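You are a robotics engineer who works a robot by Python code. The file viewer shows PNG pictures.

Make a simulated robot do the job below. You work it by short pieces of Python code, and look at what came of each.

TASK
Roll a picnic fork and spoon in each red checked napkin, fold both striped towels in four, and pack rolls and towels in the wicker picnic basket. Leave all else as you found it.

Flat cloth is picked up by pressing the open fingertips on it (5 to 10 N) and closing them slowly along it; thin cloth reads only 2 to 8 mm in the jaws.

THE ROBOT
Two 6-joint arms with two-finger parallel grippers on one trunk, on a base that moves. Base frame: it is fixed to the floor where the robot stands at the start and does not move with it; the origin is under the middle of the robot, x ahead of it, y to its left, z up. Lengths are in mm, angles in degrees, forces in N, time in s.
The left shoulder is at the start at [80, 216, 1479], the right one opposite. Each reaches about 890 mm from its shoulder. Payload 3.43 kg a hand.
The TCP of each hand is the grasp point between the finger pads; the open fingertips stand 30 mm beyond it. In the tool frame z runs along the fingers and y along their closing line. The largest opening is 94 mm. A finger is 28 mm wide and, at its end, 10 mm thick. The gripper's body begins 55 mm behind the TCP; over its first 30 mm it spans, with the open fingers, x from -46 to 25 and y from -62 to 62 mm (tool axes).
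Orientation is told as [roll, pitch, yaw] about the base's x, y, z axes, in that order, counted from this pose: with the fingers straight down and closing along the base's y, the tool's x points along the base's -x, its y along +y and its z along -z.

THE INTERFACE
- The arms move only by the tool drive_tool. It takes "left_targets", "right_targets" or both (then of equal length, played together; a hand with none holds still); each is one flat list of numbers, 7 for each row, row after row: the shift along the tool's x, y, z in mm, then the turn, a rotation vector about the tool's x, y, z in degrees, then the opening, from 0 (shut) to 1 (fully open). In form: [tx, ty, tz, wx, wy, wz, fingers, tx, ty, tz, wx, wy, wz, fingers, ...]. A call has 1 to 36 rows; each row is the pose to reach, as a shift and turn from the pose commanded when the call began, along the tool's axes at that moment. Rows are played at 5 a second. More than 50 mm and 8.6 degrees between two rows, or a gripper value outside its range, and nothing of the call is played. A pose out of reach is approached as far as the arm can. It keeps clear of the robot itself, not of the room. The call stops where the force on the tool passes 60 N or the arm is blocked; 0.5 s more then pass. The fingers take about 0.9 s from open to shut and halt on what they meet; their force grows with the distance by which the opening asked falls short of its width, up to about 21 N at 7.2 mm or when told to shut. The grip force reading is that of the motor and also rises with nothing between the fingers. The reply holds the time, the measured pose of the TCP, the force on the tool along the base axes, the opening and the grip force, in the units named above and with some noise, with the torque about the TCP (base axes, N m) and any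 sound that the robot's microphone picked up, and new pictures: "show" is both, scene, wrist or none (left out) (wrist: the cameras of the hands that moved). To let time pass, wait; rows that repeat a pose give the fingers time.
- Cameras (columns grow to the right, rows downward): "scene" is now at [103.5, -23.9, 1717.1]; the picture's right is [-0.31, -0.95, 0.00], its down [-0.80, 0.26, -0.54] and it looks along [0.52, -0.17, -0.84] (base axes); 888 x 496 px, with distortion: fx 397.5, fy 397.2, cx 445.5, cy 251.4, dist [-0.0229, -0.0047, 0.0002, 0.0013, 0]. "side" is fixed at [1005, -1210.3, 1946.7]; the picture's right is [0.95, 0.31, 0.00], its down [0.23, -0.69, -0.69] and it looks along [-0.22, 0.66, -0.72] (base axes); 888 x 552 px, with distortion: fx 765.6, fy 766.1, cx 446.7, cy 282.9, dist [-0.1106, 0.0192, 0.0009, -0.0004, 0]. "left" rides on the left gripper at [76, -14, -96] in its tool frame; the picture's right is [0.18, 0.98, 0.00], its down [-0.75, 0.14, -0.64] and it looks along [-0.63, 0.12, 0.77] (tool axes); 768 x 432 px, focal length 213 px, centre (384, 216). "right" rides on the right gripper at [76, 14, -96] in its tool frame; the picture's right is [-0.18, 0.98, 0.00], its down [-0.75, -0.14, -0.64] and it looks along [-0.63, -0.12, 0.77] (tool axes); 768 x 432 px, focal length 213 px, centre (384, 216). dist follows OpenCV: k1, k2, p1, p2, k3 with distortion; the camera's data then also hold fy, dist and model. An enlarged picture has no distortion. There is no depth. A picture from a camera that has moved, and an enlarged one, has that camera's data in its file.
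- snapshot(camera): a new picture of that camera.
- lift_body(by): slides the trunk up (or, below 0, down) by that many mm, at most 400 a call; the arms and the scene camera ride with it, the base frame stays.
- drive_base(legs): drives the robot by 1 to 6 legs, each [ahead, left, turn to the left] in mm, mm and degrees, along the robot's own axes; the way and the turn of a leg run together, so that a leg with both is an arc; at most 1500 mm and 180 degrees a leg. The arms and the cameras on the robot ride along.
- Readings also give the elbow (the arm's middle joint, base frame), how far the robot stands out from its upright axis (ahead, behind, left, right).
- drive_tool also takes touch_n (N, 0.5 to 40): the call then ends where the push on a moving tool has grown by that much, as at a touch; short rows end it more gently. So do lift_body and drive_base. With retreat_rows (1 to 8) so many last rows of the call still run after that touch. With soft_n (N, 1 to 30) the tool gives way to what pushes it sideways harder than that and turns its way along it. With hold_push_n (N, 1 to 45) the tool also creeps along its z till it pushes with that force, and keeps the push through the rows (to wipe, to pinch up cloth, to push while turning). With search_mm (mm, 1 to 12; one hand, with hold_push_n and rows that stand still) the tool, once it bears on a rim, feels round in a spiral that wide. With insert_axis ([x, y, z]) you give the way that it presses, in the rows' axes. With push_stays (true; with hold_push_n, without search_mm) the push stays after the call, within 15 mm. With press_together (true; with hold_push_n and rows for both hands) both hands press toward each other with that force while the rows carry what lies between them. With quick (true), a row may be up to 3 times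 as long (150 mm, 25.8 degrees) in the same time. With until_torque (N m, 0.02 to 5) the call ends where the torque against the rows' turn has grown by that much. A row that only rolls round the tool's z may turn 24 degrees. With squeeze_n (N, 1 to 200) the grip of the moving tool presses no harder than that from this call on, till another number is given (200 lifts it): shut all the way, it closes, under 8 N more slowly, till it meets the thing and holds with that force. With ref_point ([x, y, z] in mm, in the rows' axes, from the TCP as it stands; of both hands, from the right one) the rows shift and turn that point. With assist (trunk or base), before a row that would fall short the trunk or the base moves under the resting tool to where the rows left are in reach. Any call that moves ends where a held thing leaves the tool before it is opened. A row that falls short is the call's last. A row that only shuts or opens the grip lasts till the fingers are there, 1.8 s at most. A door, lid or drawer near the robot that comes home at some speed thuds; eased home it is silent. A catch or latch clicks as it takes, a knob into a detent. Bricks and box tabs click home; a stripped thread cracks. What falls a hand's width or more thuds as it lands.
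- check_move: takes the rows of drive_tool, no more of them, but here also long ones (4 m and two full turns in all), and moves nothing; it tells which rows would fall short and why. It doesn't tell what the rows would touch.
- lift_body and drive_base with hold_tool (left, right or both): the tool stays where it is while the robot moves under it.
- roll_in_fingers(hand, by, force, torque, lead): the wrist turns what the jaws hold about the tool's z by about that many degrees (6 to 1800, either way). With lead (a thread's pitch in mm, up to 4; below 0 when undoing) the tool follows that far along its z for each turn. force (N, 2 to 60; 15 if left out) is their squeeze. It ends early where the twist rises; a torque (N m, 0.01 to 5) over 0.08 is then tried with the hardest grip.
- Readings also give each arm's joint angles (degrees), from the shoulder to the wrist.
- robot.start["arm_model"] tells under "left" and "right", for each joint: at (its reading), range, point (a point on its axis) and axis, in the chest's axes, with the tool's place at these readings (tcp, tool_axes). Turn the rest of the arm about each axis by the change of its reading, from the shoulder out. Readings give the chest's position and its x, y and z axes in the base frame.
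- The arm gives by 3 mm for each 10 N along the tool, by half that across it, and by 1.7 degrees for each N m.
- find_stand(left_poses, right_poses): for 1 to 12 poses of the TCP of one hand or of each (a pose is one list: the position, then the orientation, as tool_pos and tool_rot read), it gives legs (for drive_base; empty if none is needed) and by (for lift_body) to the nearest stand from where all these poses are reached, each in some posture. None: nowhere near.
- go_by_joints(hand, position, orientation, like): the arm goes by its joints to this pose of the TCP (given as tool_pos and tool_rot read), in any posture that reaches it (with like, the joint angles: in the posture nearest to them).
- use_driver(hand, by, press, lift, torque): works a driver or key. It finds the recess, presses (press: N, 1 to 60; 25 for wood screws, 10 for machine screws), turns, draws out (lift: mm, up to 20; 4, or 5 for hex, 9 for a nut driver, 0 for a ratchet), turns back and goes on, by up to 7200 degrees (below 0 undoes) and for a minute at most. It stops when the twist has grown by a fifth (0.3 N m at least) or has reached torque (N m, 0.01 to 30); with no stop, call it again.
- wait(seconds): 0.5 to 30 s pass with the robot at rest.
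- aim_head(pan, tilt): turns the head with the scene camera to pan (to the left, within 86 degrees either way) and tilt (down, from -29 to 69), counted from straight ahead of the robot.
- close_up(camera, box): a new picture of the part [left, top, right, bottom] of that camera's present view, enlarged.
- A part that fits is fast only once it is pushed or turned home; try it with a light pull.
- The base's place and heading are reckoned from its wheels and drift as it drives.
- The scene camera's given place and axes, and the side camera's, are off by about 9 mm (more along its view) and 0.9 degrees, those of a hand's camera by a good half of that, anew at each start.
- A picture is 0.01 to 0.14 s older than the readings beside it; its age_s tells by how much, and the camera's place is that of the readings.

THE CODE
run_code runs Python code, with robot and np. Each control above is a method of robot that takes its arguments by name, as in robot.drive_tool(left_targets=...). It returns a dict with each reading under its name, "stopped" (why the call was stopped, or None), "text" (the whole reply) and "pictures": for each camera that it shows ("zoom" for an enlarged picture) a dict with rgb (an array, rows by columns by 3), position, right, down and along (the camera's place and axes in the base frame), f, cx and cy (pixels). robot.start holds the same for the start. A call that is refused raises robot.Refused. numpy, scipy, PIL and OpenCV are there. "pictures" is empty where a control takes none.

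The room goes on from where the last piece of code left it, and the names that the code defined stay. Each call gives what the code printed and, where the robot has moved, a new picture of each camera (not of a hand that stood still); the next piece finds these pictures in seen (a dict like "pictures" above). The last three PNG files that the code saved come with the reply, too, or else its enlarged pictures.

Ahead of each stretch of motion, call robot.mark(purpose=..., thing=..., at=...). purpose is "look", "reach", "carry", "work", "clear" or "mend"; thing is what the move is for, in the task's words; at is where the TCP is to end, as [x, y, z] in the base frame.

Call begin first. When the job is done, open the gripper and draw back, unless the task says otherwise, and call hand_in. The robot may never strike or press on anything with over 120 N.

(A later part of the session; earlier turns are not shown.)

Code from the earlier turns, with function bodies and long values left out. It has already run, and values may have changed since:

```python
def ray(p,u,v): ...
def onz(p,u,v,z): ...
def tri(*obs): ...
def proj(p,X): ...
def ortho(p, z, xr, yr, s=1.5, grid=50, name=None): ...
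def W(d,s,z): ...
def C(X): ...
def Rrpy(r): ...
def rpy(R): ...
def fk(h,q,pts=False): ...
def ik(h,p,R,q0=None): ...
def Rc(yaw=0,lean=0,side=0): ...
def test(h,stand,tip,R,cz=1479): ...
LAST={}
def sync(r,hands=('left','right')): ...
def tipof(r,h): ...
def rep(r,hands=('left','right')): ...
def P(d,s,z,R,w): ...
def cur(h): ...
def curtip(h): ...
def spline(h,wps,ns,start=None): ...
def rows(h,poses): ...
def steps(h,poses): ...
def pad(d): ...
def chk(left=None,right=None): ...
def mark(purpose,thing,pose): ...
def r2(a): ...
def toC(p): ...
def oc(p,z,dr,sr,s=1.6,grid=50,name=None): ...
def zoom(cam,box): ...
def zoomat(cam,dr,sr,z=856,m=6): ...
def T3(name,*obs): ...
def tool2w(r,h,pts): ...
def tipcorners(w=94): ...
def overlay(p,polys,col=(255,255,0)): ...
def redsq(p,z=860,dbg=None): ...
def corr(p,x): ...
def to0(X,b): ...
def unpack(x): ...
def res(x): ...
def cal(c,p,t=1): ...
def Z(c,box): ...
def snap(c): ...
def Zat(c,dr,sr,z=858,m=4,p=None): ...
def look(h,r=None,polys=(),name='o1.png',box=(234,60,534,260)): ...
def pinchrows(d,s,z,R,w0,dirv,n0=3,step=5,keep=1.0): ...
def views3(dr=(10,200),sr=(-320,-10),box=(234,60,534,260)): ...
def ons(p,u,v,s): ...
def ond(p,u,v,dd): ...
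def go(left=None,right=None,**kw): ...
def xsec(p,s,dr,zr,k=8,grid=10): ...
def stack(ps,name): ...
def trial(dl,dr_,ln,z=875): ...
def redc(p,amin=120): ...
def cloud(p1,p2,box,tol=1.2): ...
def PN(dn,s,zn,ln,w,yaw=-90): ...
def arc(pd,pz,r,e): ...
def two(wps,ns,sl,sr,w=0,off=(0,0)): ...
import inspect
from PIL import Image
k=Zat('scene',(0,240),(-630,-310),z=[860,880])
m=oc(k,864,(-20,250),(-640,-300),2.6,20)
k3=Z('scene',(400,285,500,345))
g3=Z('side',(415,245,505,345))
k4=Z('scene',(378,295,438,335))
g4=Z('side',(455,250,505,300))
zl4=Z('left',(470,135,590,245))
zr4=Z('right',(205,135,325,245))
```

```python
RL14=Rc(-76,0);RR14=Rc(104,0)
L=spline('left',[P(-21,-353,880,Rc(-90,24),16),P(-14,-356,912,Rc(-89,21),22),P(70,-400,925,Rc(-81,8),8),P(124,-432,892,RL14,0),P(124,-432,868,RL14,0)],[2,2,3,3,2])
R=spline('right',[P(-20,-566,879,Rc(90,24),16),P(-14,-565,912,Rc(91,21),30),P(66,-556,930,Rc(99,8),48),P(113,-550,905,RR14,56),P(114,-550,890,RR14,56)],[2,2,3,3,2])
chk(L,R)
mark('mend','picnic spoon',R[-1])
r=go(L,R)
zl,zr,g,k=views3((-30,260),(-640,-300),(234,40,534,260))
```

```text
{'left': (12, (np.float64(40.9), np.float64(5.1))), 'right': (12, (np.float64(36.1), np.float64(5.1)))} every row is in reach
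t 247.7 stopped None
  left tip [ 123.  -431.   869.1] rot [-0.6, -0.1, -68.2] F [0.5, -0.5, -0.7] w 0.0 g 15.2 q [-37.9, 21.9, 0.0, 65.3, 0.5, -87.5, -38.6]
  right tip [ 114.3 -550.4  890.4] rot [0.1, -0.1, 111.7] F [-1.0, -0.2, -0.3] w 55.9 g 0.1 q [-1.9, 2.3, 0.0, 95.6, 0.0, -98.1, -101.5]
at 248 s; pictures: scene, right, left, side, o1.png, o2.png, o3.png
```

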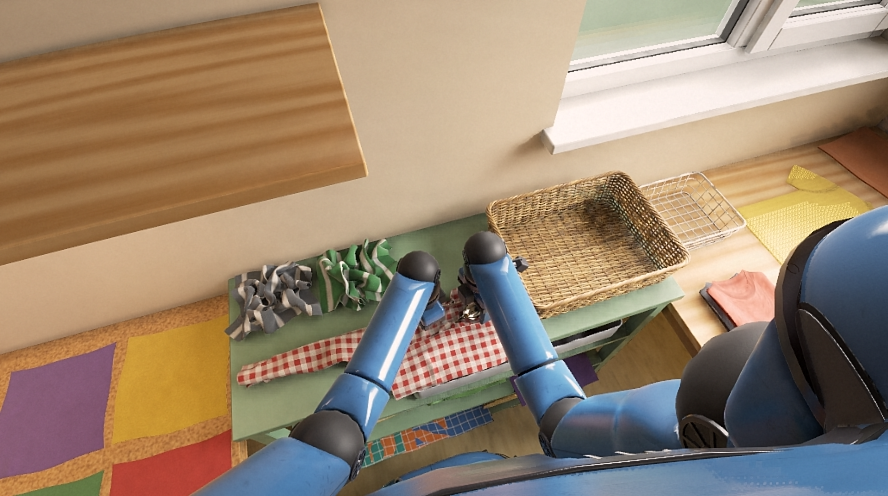

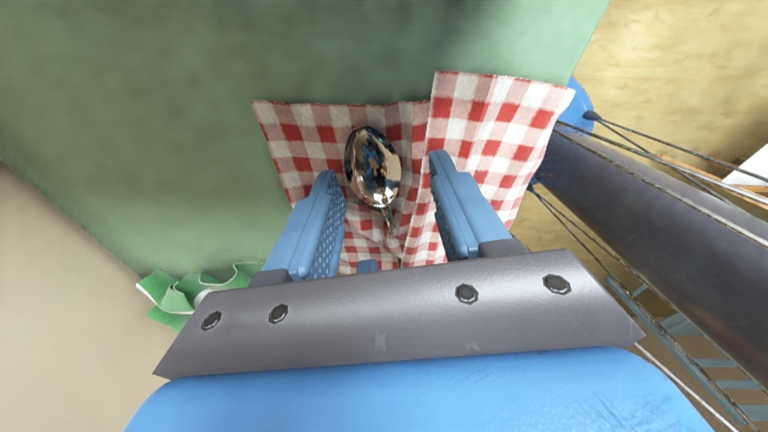

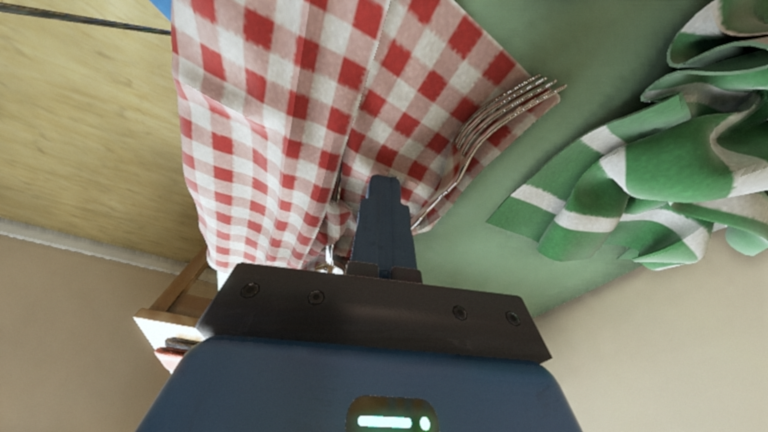

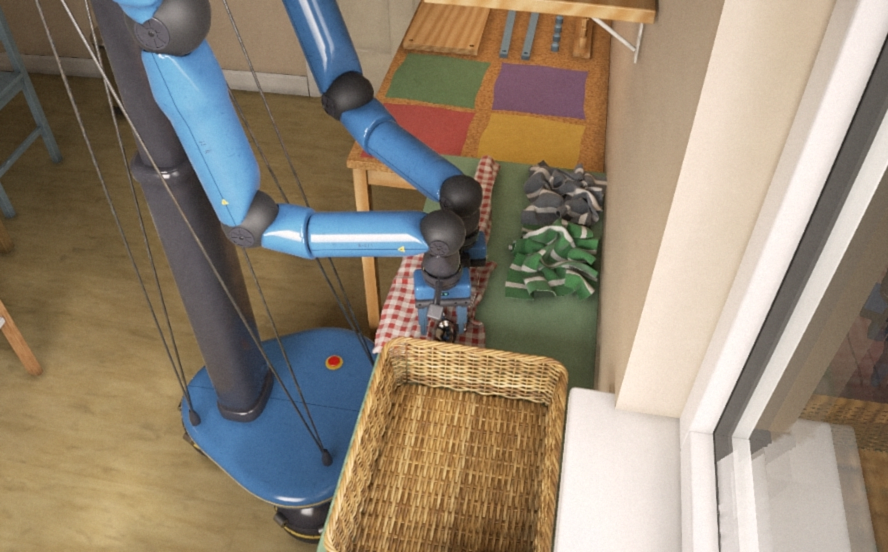

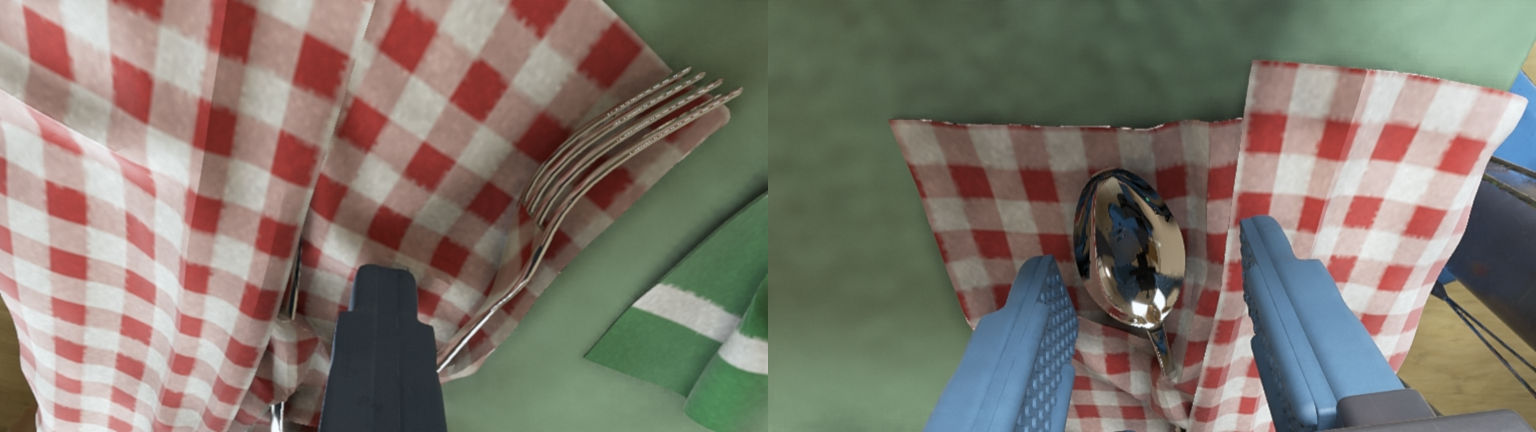

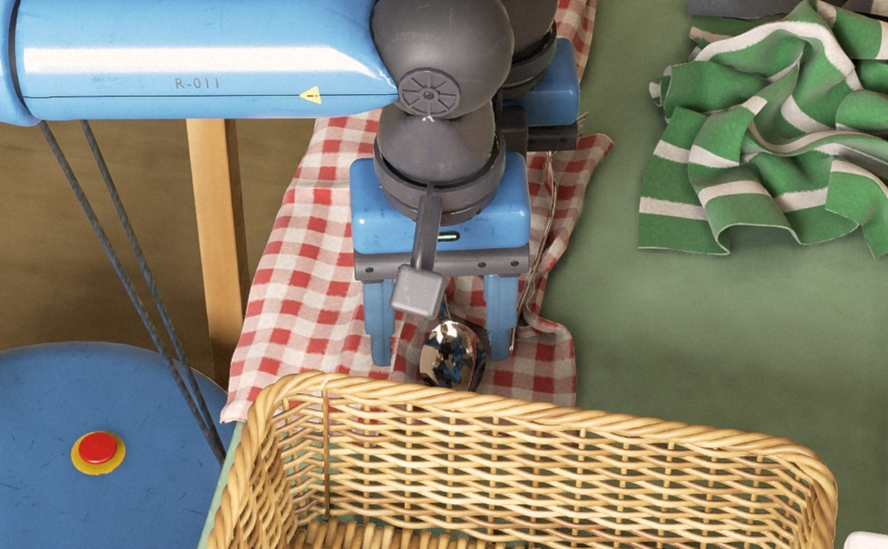

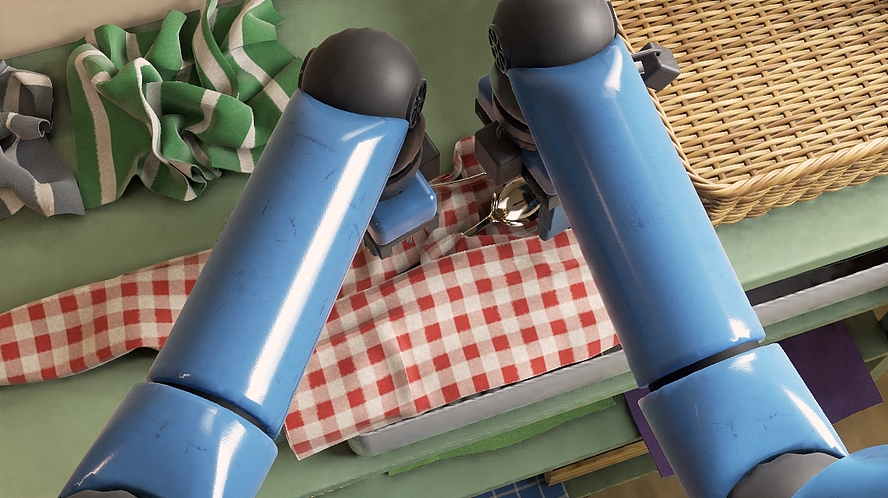

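```python
for nm,uv in [('far rim',(306,232)),('near rim',(418,258)),('tip',(347,170)),('root',(386,330)),('neck',(398,372))]:
    print(nm,C(onz(zr,uv[0],uv[1],875)))
```

```text
far rim [ 141.1 -556.5  875. ]
near rim [ 102.5 -548.7  875. ]
tip [ 127.3 -577.3  875. ]
root [ 111.9 -516.2  875. ]
neck [ 105.3 -493.3  875. ]
at 248 s; pictures: none, as the robot has not moved
```

```python
mark('mend','red checked napkin',P(124,-432,861,RL14,0))
r=go([P(124,-432,863.5,RL14,0)]*4,None,hold_push_n=6,push_stays=True)
R=spline('right',[P(121,-552,882,RR14,48),P(121,-552,866,RR14,47)],[2,2])+[P(121,-552,866,RR14,40),P(121,-552,866,RR14,28)]
mark('mend','picnic spoon',R[-1])
r=go(None,R)
print(r['text'][-600:])
zl,zr,g,k=views3((-30,260),(-640,-300),(234,40,534,260))
```

```text
t 248.6 stopped None
  left tip [ 123.3 -431.   860.9] rot [-0.4, -0.2, -68.2] F [0.1, -0.2, 5.5] w 0.0 g 15.3 q [-37.9, 22.2, 0.0, 63.3, 0.5, -85.6, -38.6]
t 250.8 stopped None
  right tip [ 121.2 -551.7  866.8] rot [0.1, -0.1, 111.7] F [-0.8, -0.3, -0.2] w 37.6 g 20.4 q [-1.7, 3.6, 0.0, 89.9, 0.0, -93.6, -101.7]
ight_ft_force: [-0.8, -0.3, -0.2]
right_mean force: [-0.48, -0.24, -0.17]
right_moment: [-0.12, 0.01, -0.14]
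right_width: 37.6
right_grasp_force: 20.4
right_joint angles: [-1.7, 3.6, 0.0, 89.9, 0.0, -93.6, -101.7]
right_elbow: [416.0, -415.0, 1120.0]
right joints allow a turn about the tool's z of: [170.0, -70.0]
trunk travel left (down, up): [-810.0, 30.0]
robot x, y, heading: [247.9, -222.4, 8.0]
stands out: [520.0, 400.0, 360.0, 370.0]
chest position: [246.9, -223.2, 1478.8]
chest axes: [[0.9896, 0.1438, 0.0002], [-0.1438, 0.9896, -0.0001], [-0.0002, 0.0, 1.0]]
head pan, tilt: [-18.0, 57.1]
at 251 s; pictures: scene, right, left, side, o1.png, o2.png, o3.png
```

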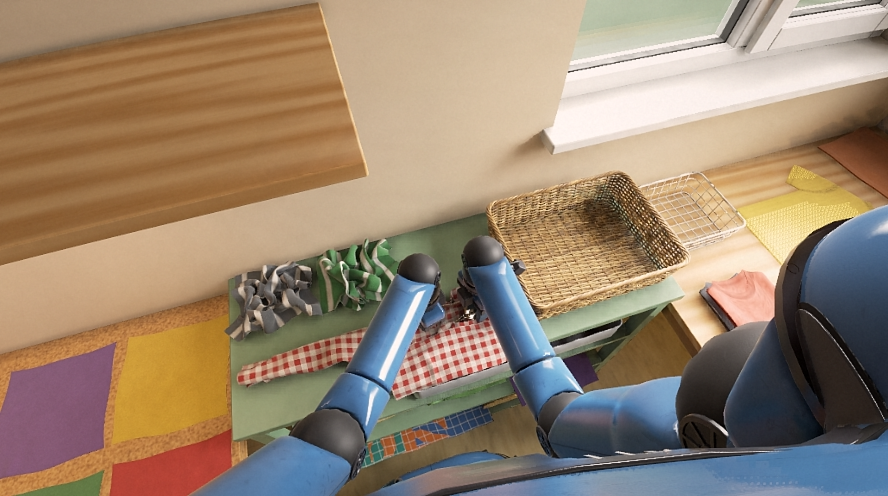

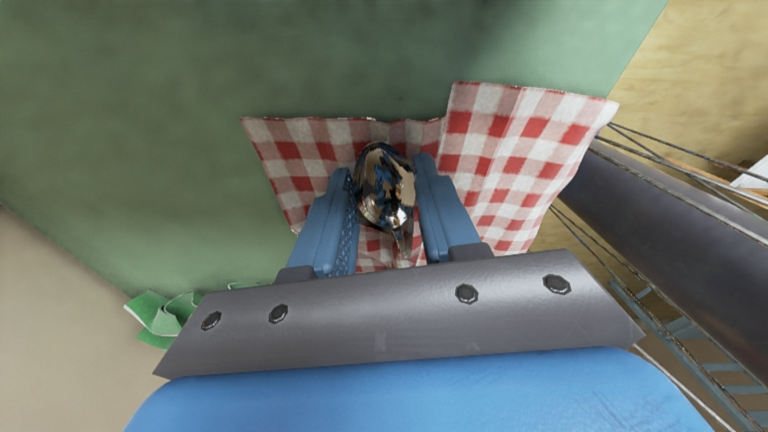

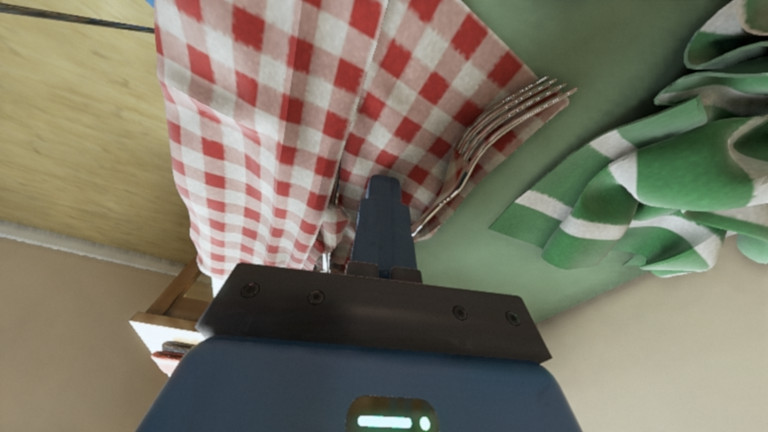

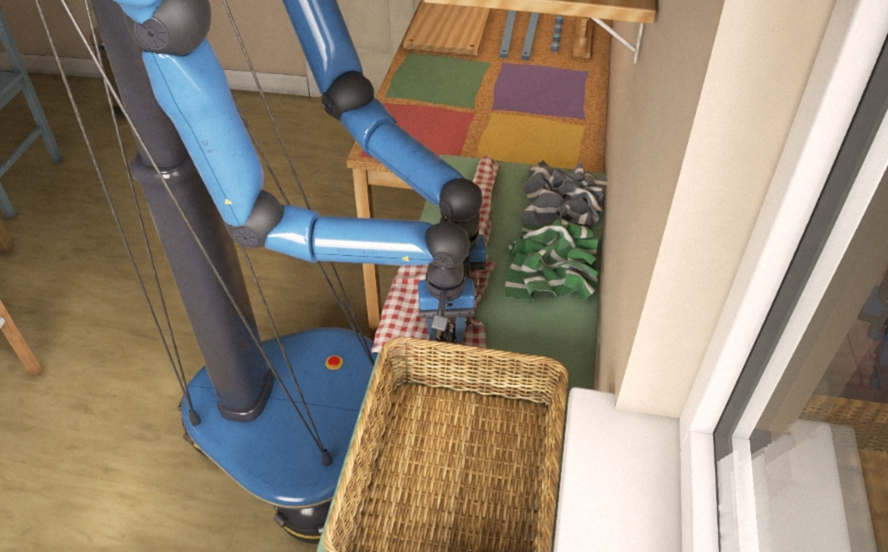

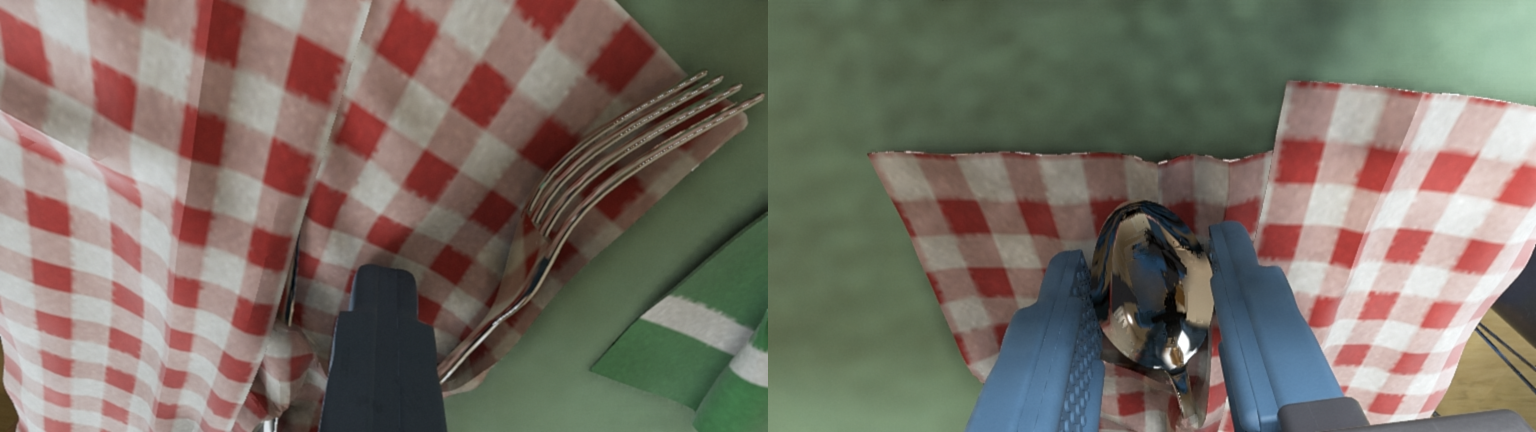

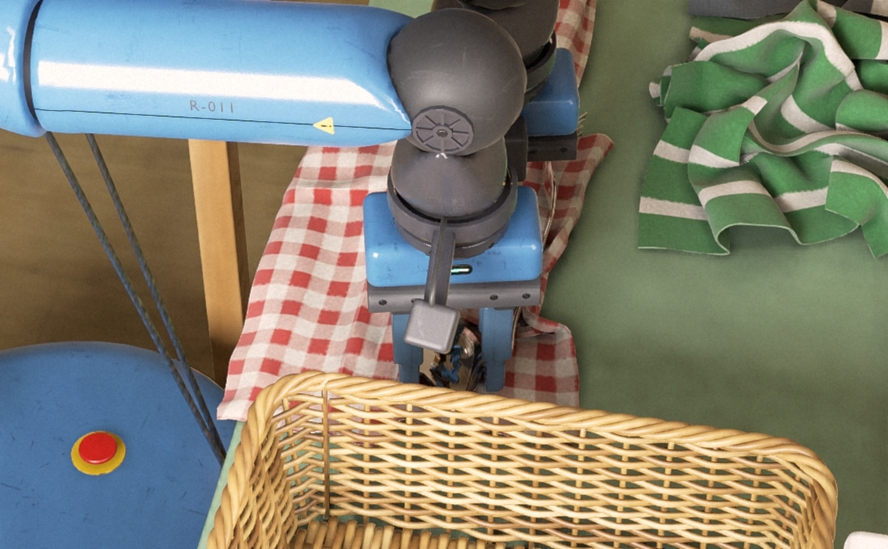

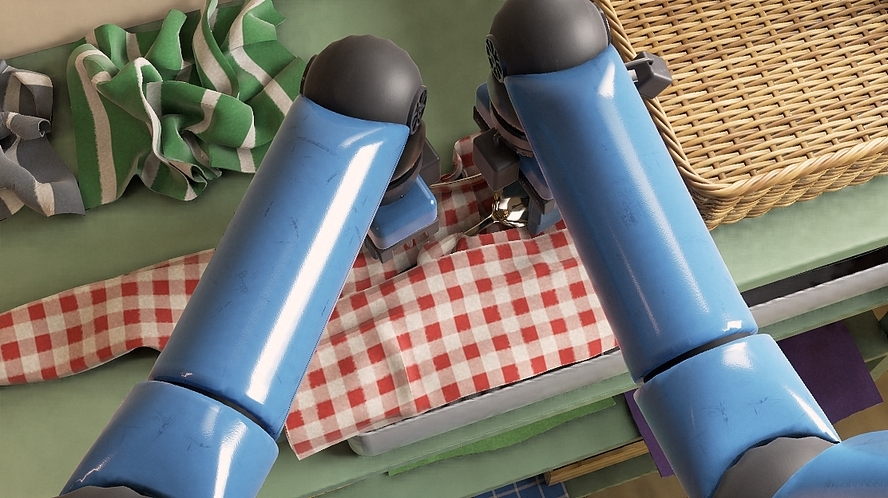

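```python
R=spline('right',[P(123,-561,875,RR14,28),P(130,-589,893,RR14,28),P(137,-616,912,RR14,28)],[2,3,3])
mark('mend','picnic spoon',R[-1])
r=go(None,R)
zl,zr,g,k=views3((-30,260),(-640,-300),(234,80,534,300))
```

```text
t 252.3 stopped stopped in row 7 (right hand): the held thing left the tool; the commanded pose is now the measured one
  right tip [ 132.4 -600.6  902. ] rot [0.1, -0.1, 111.6] F [-1.1, 0.1, -1.7] w 27.9 g 0.0 q [5.6, 5.5, 0.0, 93.8, 0.1, -99.5, -108.9]
at 252 s; pictures: scene, right, side, o1.png, o2.png, o3.png
```

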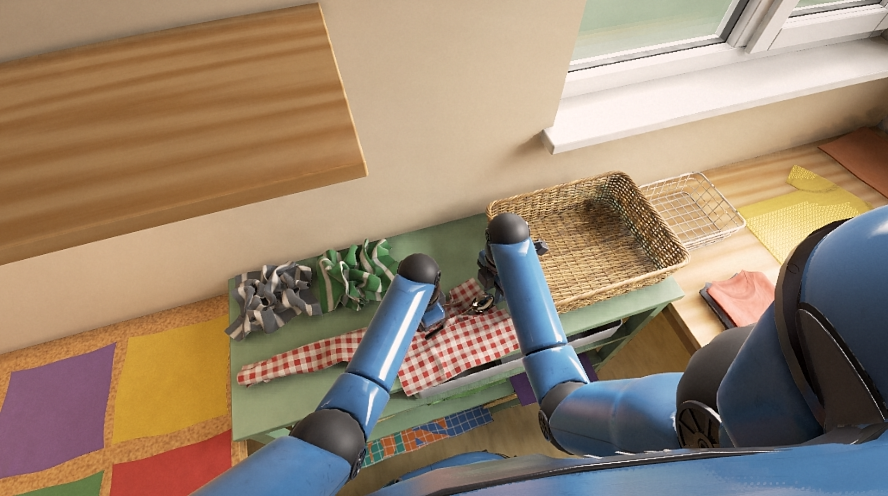

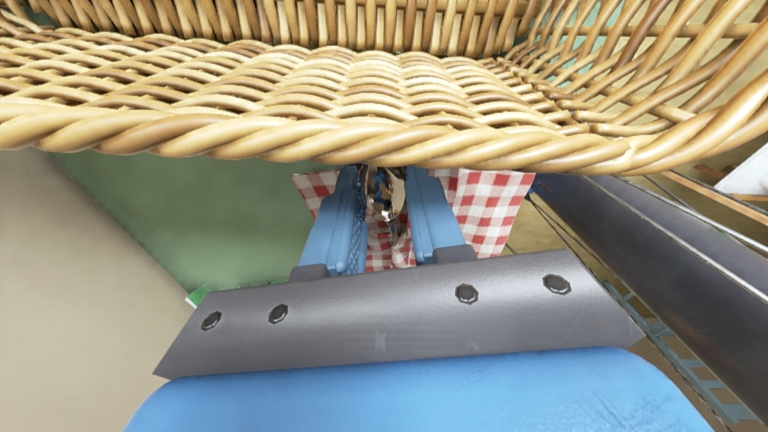

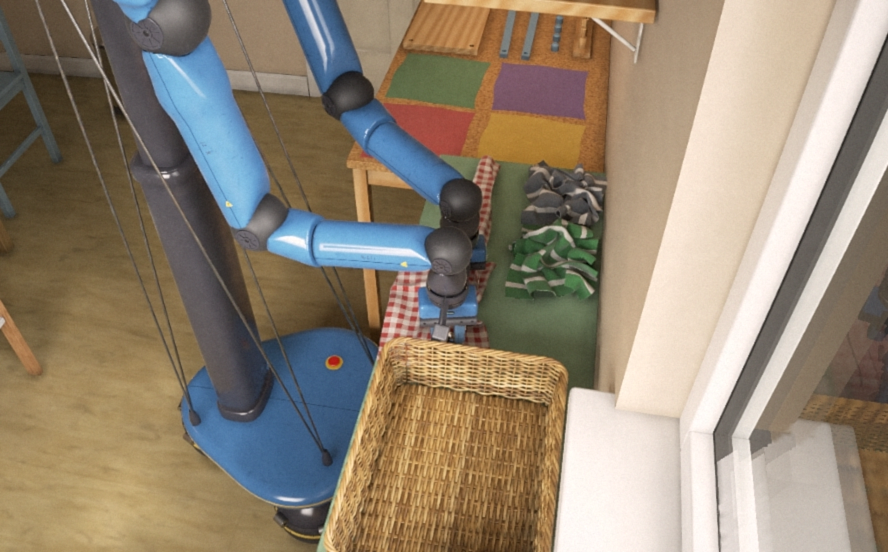

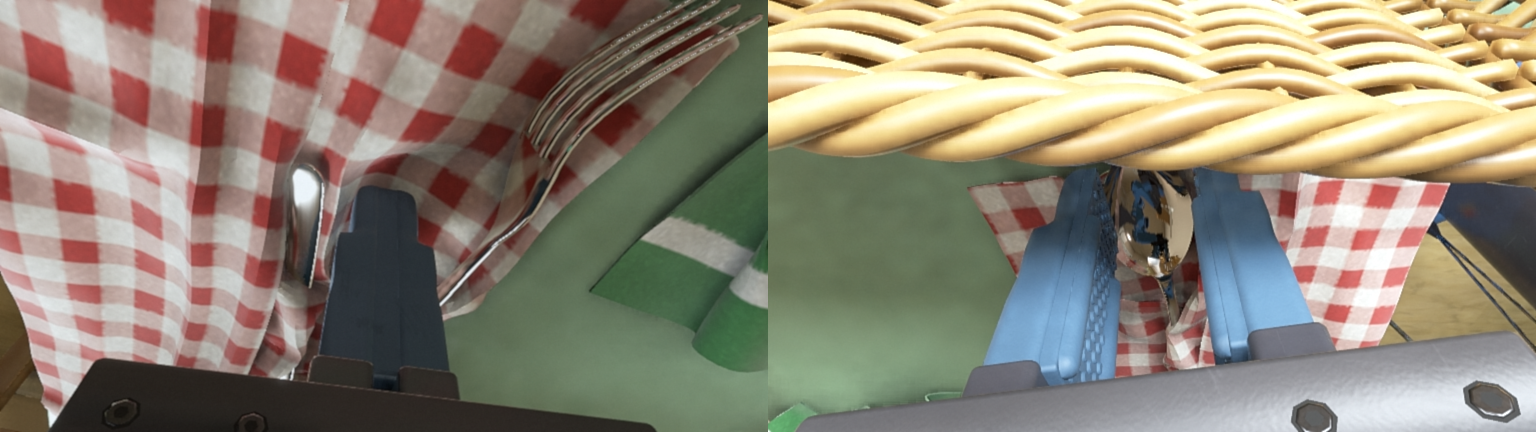

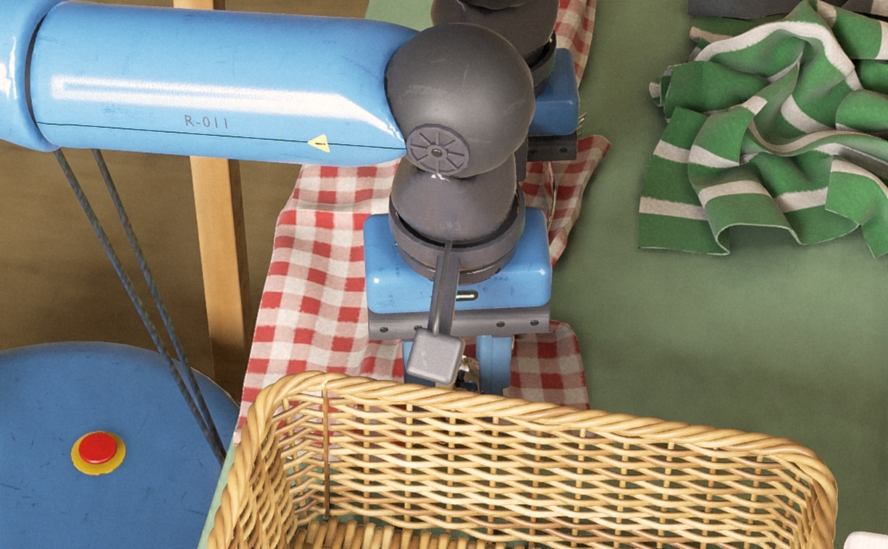

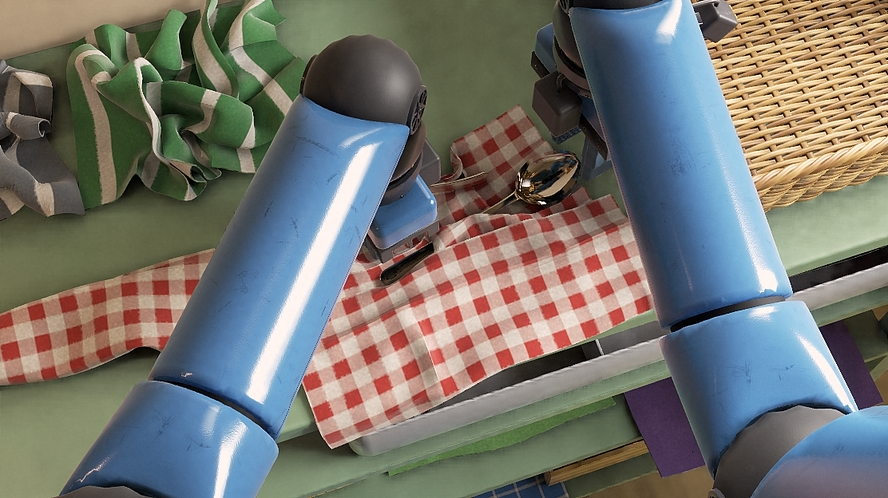

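```python
k3=Z('scene',(410,280,510,350)); Image.fromarray(k3['rgb']).save('a.png')
zl4=Z('left',(290,120,420,290)); Image.fromarray(zl4['rgb']).save('b.png')
zr4=Z('right',(340,160,440,280)); Image.fromarray(zr4['rgb']).save('c.png')
print({k_:LAST[k_] for k_ in LAST if 'force' in k_ or 'moment' in k_})
```

```text
{'left_ft_force': [-0.3, -0.1, 5.8], 'left_moment': [-0.12, -0.12, 0.07], 'left_grasp_force': 14.8, 'right_ft_force': [-1.1, 0.1, -1.7], 'right_moment': [-0.22, -0.04, -0.02], 'right_grasp_force': 0.0, 'left_mean force': [-0.03, -0.2, 5.48], 'right_mean force': [-0.48, -0.24, -0.17]}
at 252 s; pictures: a.png, b.png, c.png
```

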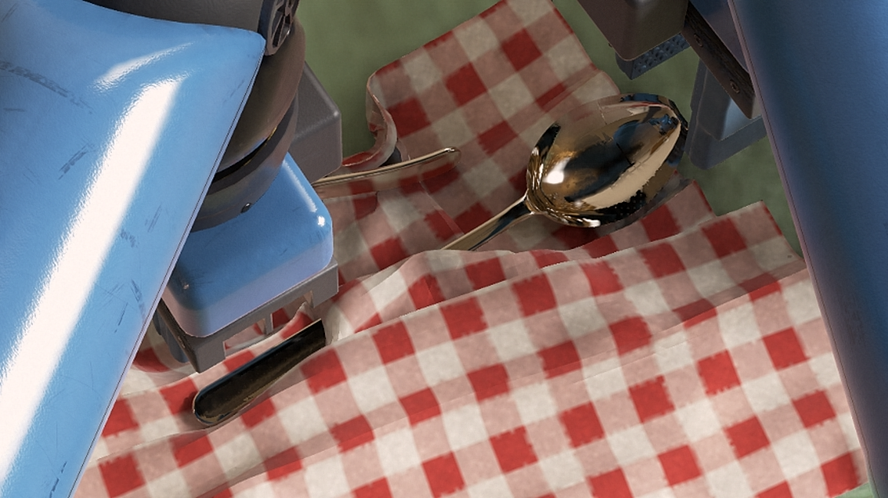

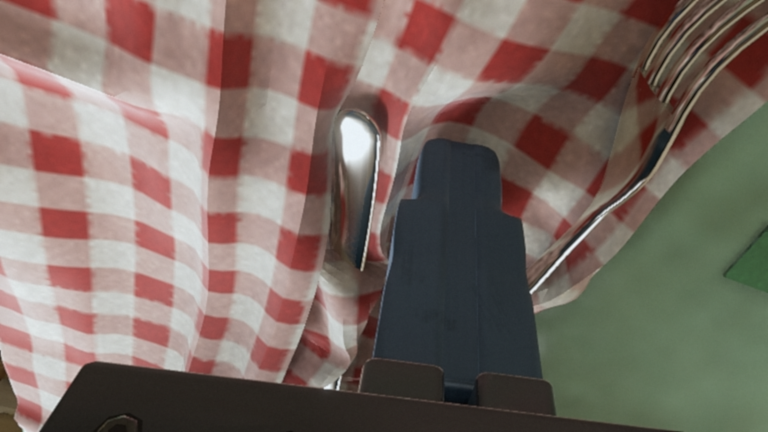

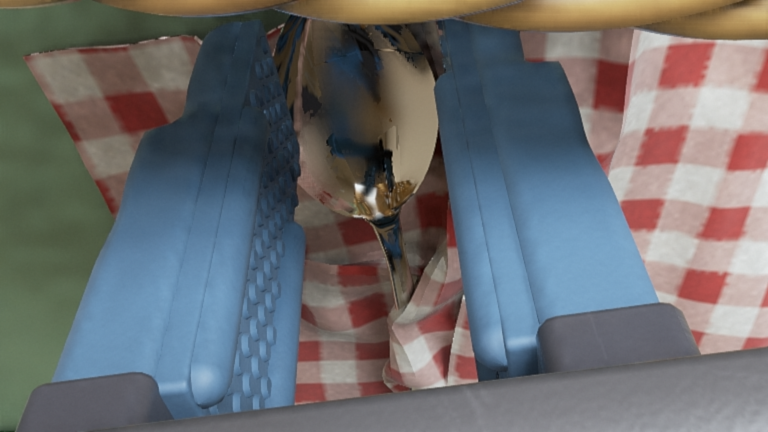

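```python
T3('root',(k3,527,203),(zr4,380,216))
T3('strip R',(k3,450,250),(zr4,402,305))
T3('strip L',(k3,325,332),(zl4,350,265))
T3('handle end',(k3,198,412),(zl4,358,113))
T3('bowl tip',(k3,680,115),(zr4,352,10))
m=oc(k3,872,(50,210),(-630,-390),3.6,20); Image.fromarray(m).save('a.png')
zr5=Z('right',(350,200,430,275)); Image.fromarray(zr5['rgb']).save('b.png')
k5=Z('scene',(450,295,495,325)); Image.fromarray(k5['rgb']).save('c.png')
```

```text
root [ 124.4 -543.2  873.5] [0.8, 0.8]
strip R [ 116.  -513.3  875.7] [1.2, 1.2]
strip L [ 105.3 -468.3  864.6] [0.5, 0.5]
handle end [  92.5 -421.8  861.4] [0.3, 0.3]
bowl tip [ 135. -601.  880.] [0.2, 0.2]
at 252 s; pictures: a.png, b.png, c.png
```

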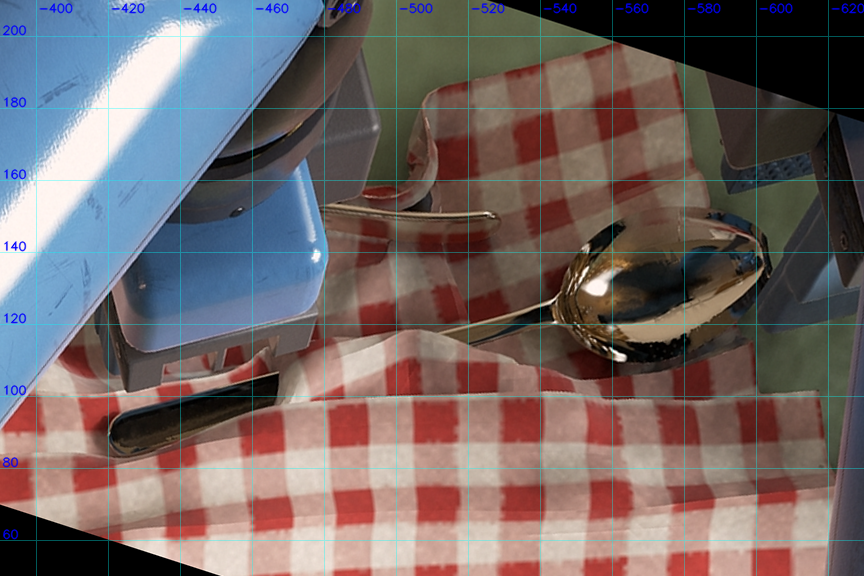

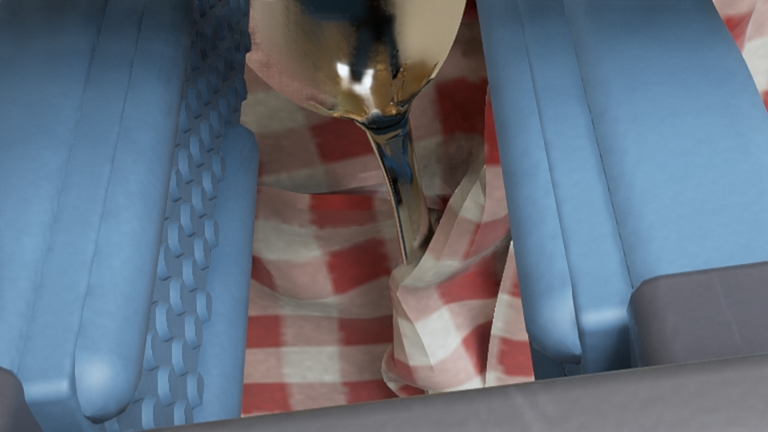

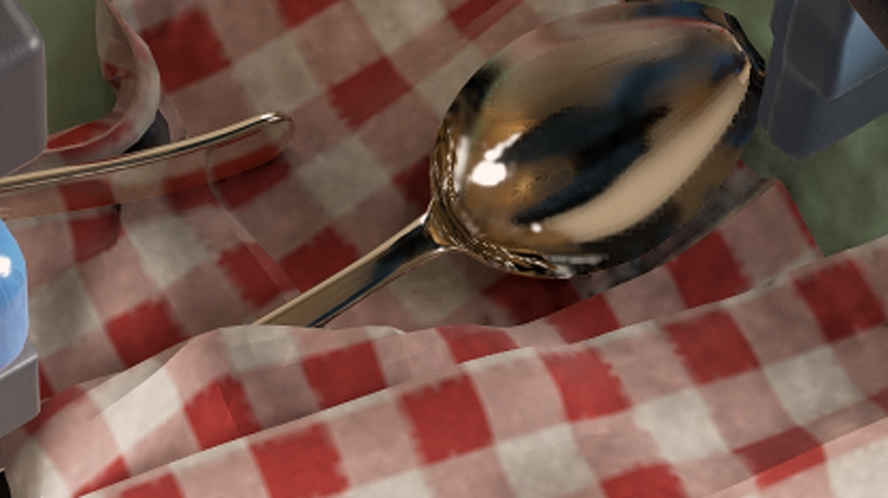

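```python
L=spline('left',[P(122,-430,878,RL14,0),P(92,-408,882,RL14,0),P(80,-401,874,RL14,0),P(80,-401,866,RL14,0)],[2,2,1,2])
R=spline('right',[P(128,-575,903,RR14,24),P(122,-538,897,RR14,20),P(121,-530,886,RR14,19),P(121,-530,880,RR14,19)],[2,2,1,2])
chk(L,R)
mark('mend','picnic spoon',R[-1])
r=go(L,R)
zl,zr,g,k=views3((-30,260),(-640,-300),(284,100,484,250))
```

```text
{'left': (7, (np.float64(22.2), np.float64(0.2))), 'right': (7, (np.float64(20.0), np.float64(0.1)))} every row is in reach
t 254.1 stopped None
  left tip [  79.9 -400.9  867.8] rot [-0.2, 0.3, -68.2] F [-0.4, -1.1, -0.5] w 0.0 g 15.2 q [-38.6, 12.4, 0.0, 78.9, 0.0, -91.6, -37.9]
  right tip [ 121.6 -529.6  879.9] rot [0.2, 0.0, 111.6] F [0.6, 0.4, -0.8] w 20.0 g 0.0 q [-5.1, 3.7, 0.0, 92.1, 0.0, -96.0, -98.3]
at 254 s; pictures: scene, right, left, side, o1.png, o2.png, o3.png
```

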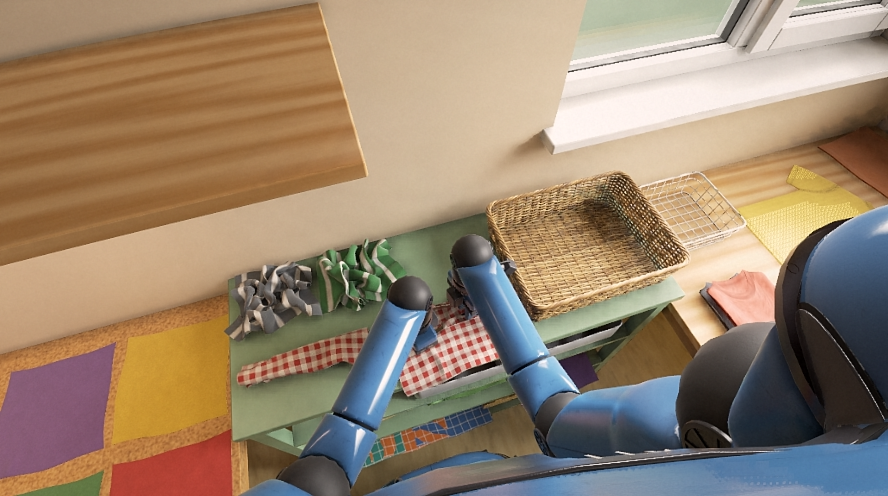

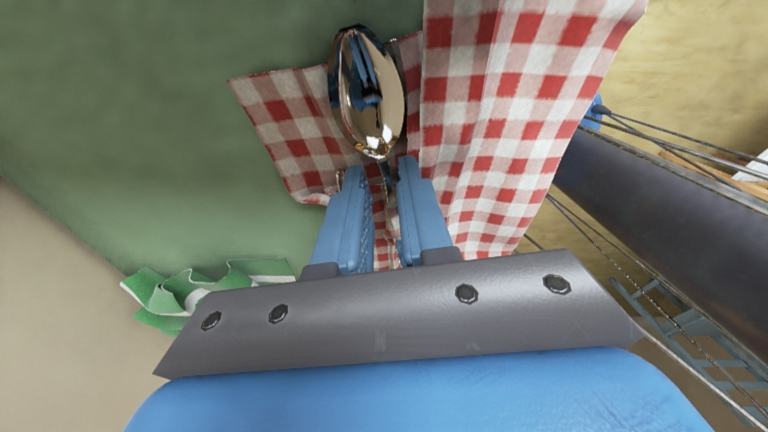

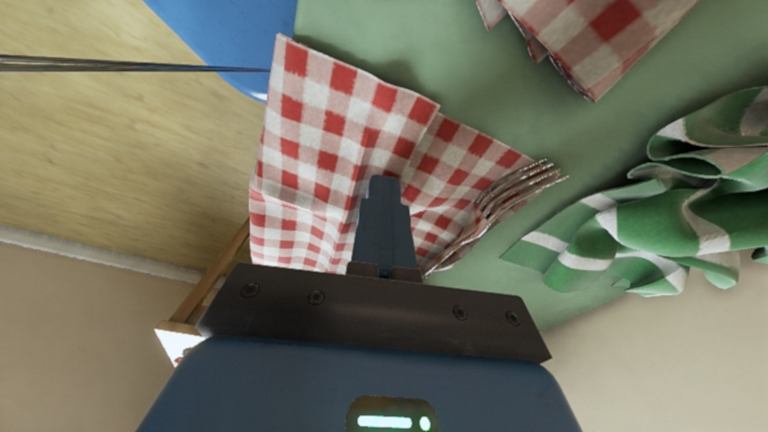

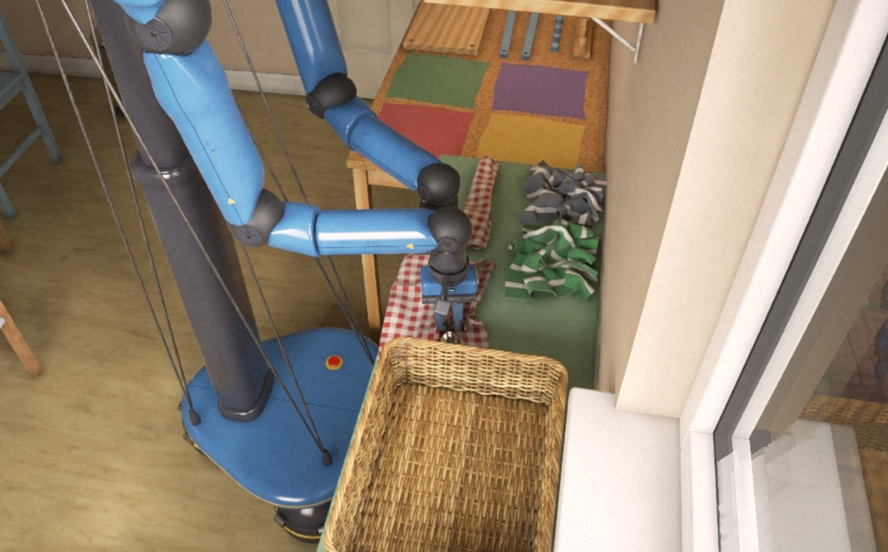

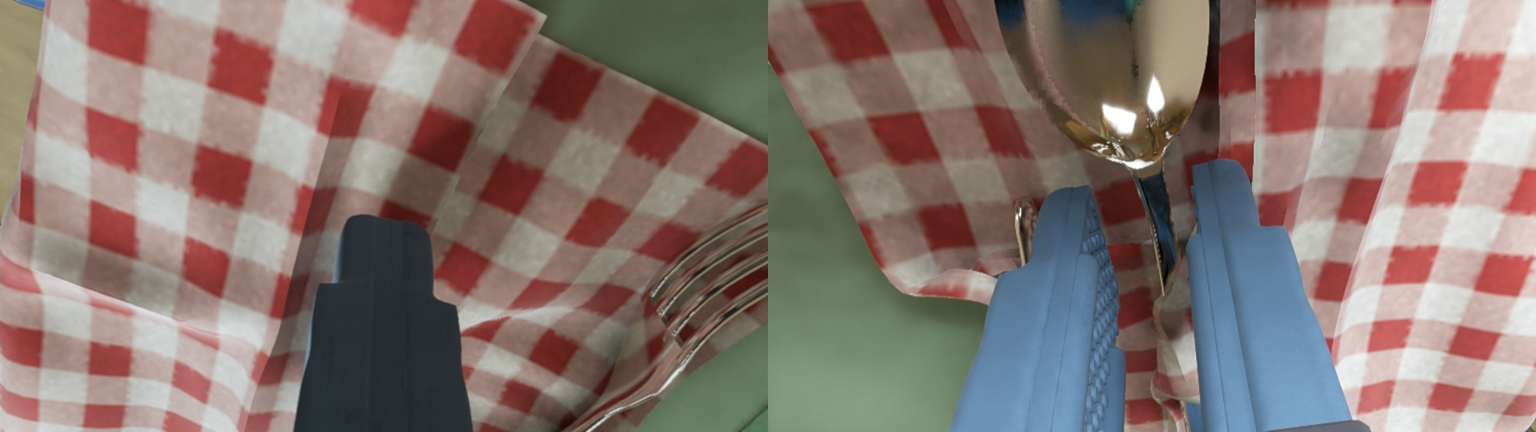

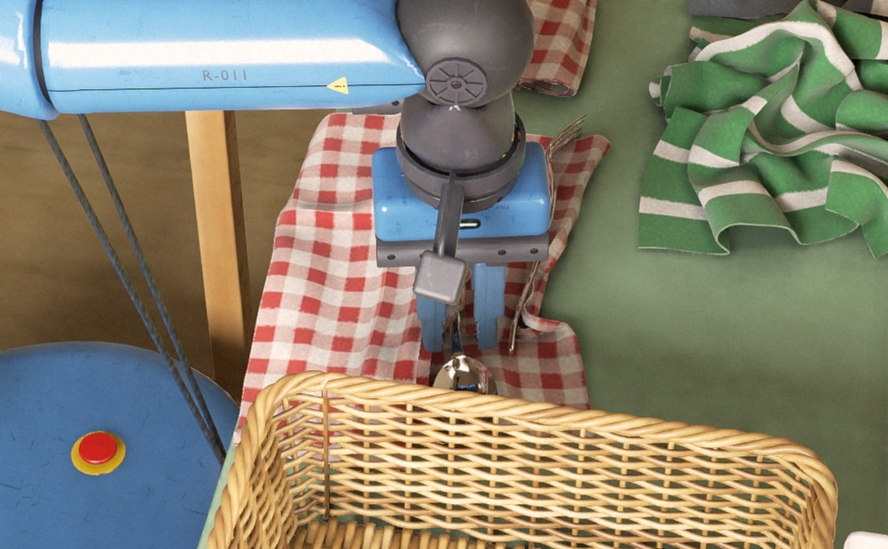

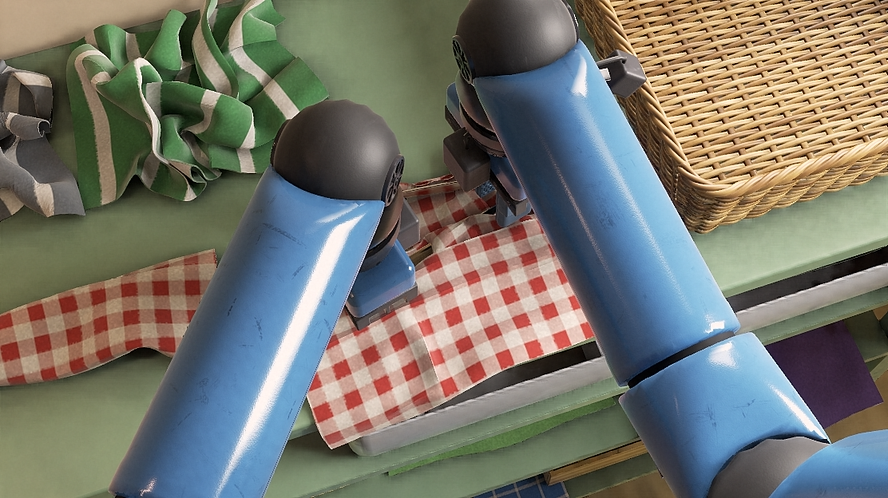

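```python
mark('mend','red checked napkin',P(80,-401,862,RL14,0))
r=go([P(80,-401,863,RL14,0)]*4,None,hold_push_n=18,push_stays=True)
R=[P(123.5,-529,874,RR14,19),P(123.5,-529,867,RR14,19),P(123.5,-529,866.5,RR14,19),P(122,-529.4,866.5,RR14,10),P(121,-529.6,866.5,RR14,0),P(121,-529.6,866.5,RR14,0)]
mark('mend','picnic spoon',R[-1])
r=go(None,R); print(r['left_ft_force'])
zl,zr,g,k=views3((-30,260),(-640,-300),(284,100,484,250))
```

```text
t 255.2 stopped None
  left tip [  80.3 -401.5  861.3] rot [0.0, 0.1, -68.2] F [-3.2, 2.7, 19.7] w 0.0 g 15.2 q [-38.5, 12.9, 0.0, 76.9, -0.1, -89.9, -37.9]
t 257.6 stopped None
  right tip [ 121.5 -529.8  866.4] rot [-0.1, 0.2, 111.6] F [0.4, 0.4, -0.4] w 3.2 g 6.9 q [-5.0, 3.9, 0.0, 89.4, -0.1, -93.2, -98.3]
[-1.4, 2.9, 18.5]
at 258 s; pictures: scene, right, left, side, o1.png, o2.png, o3.png
```

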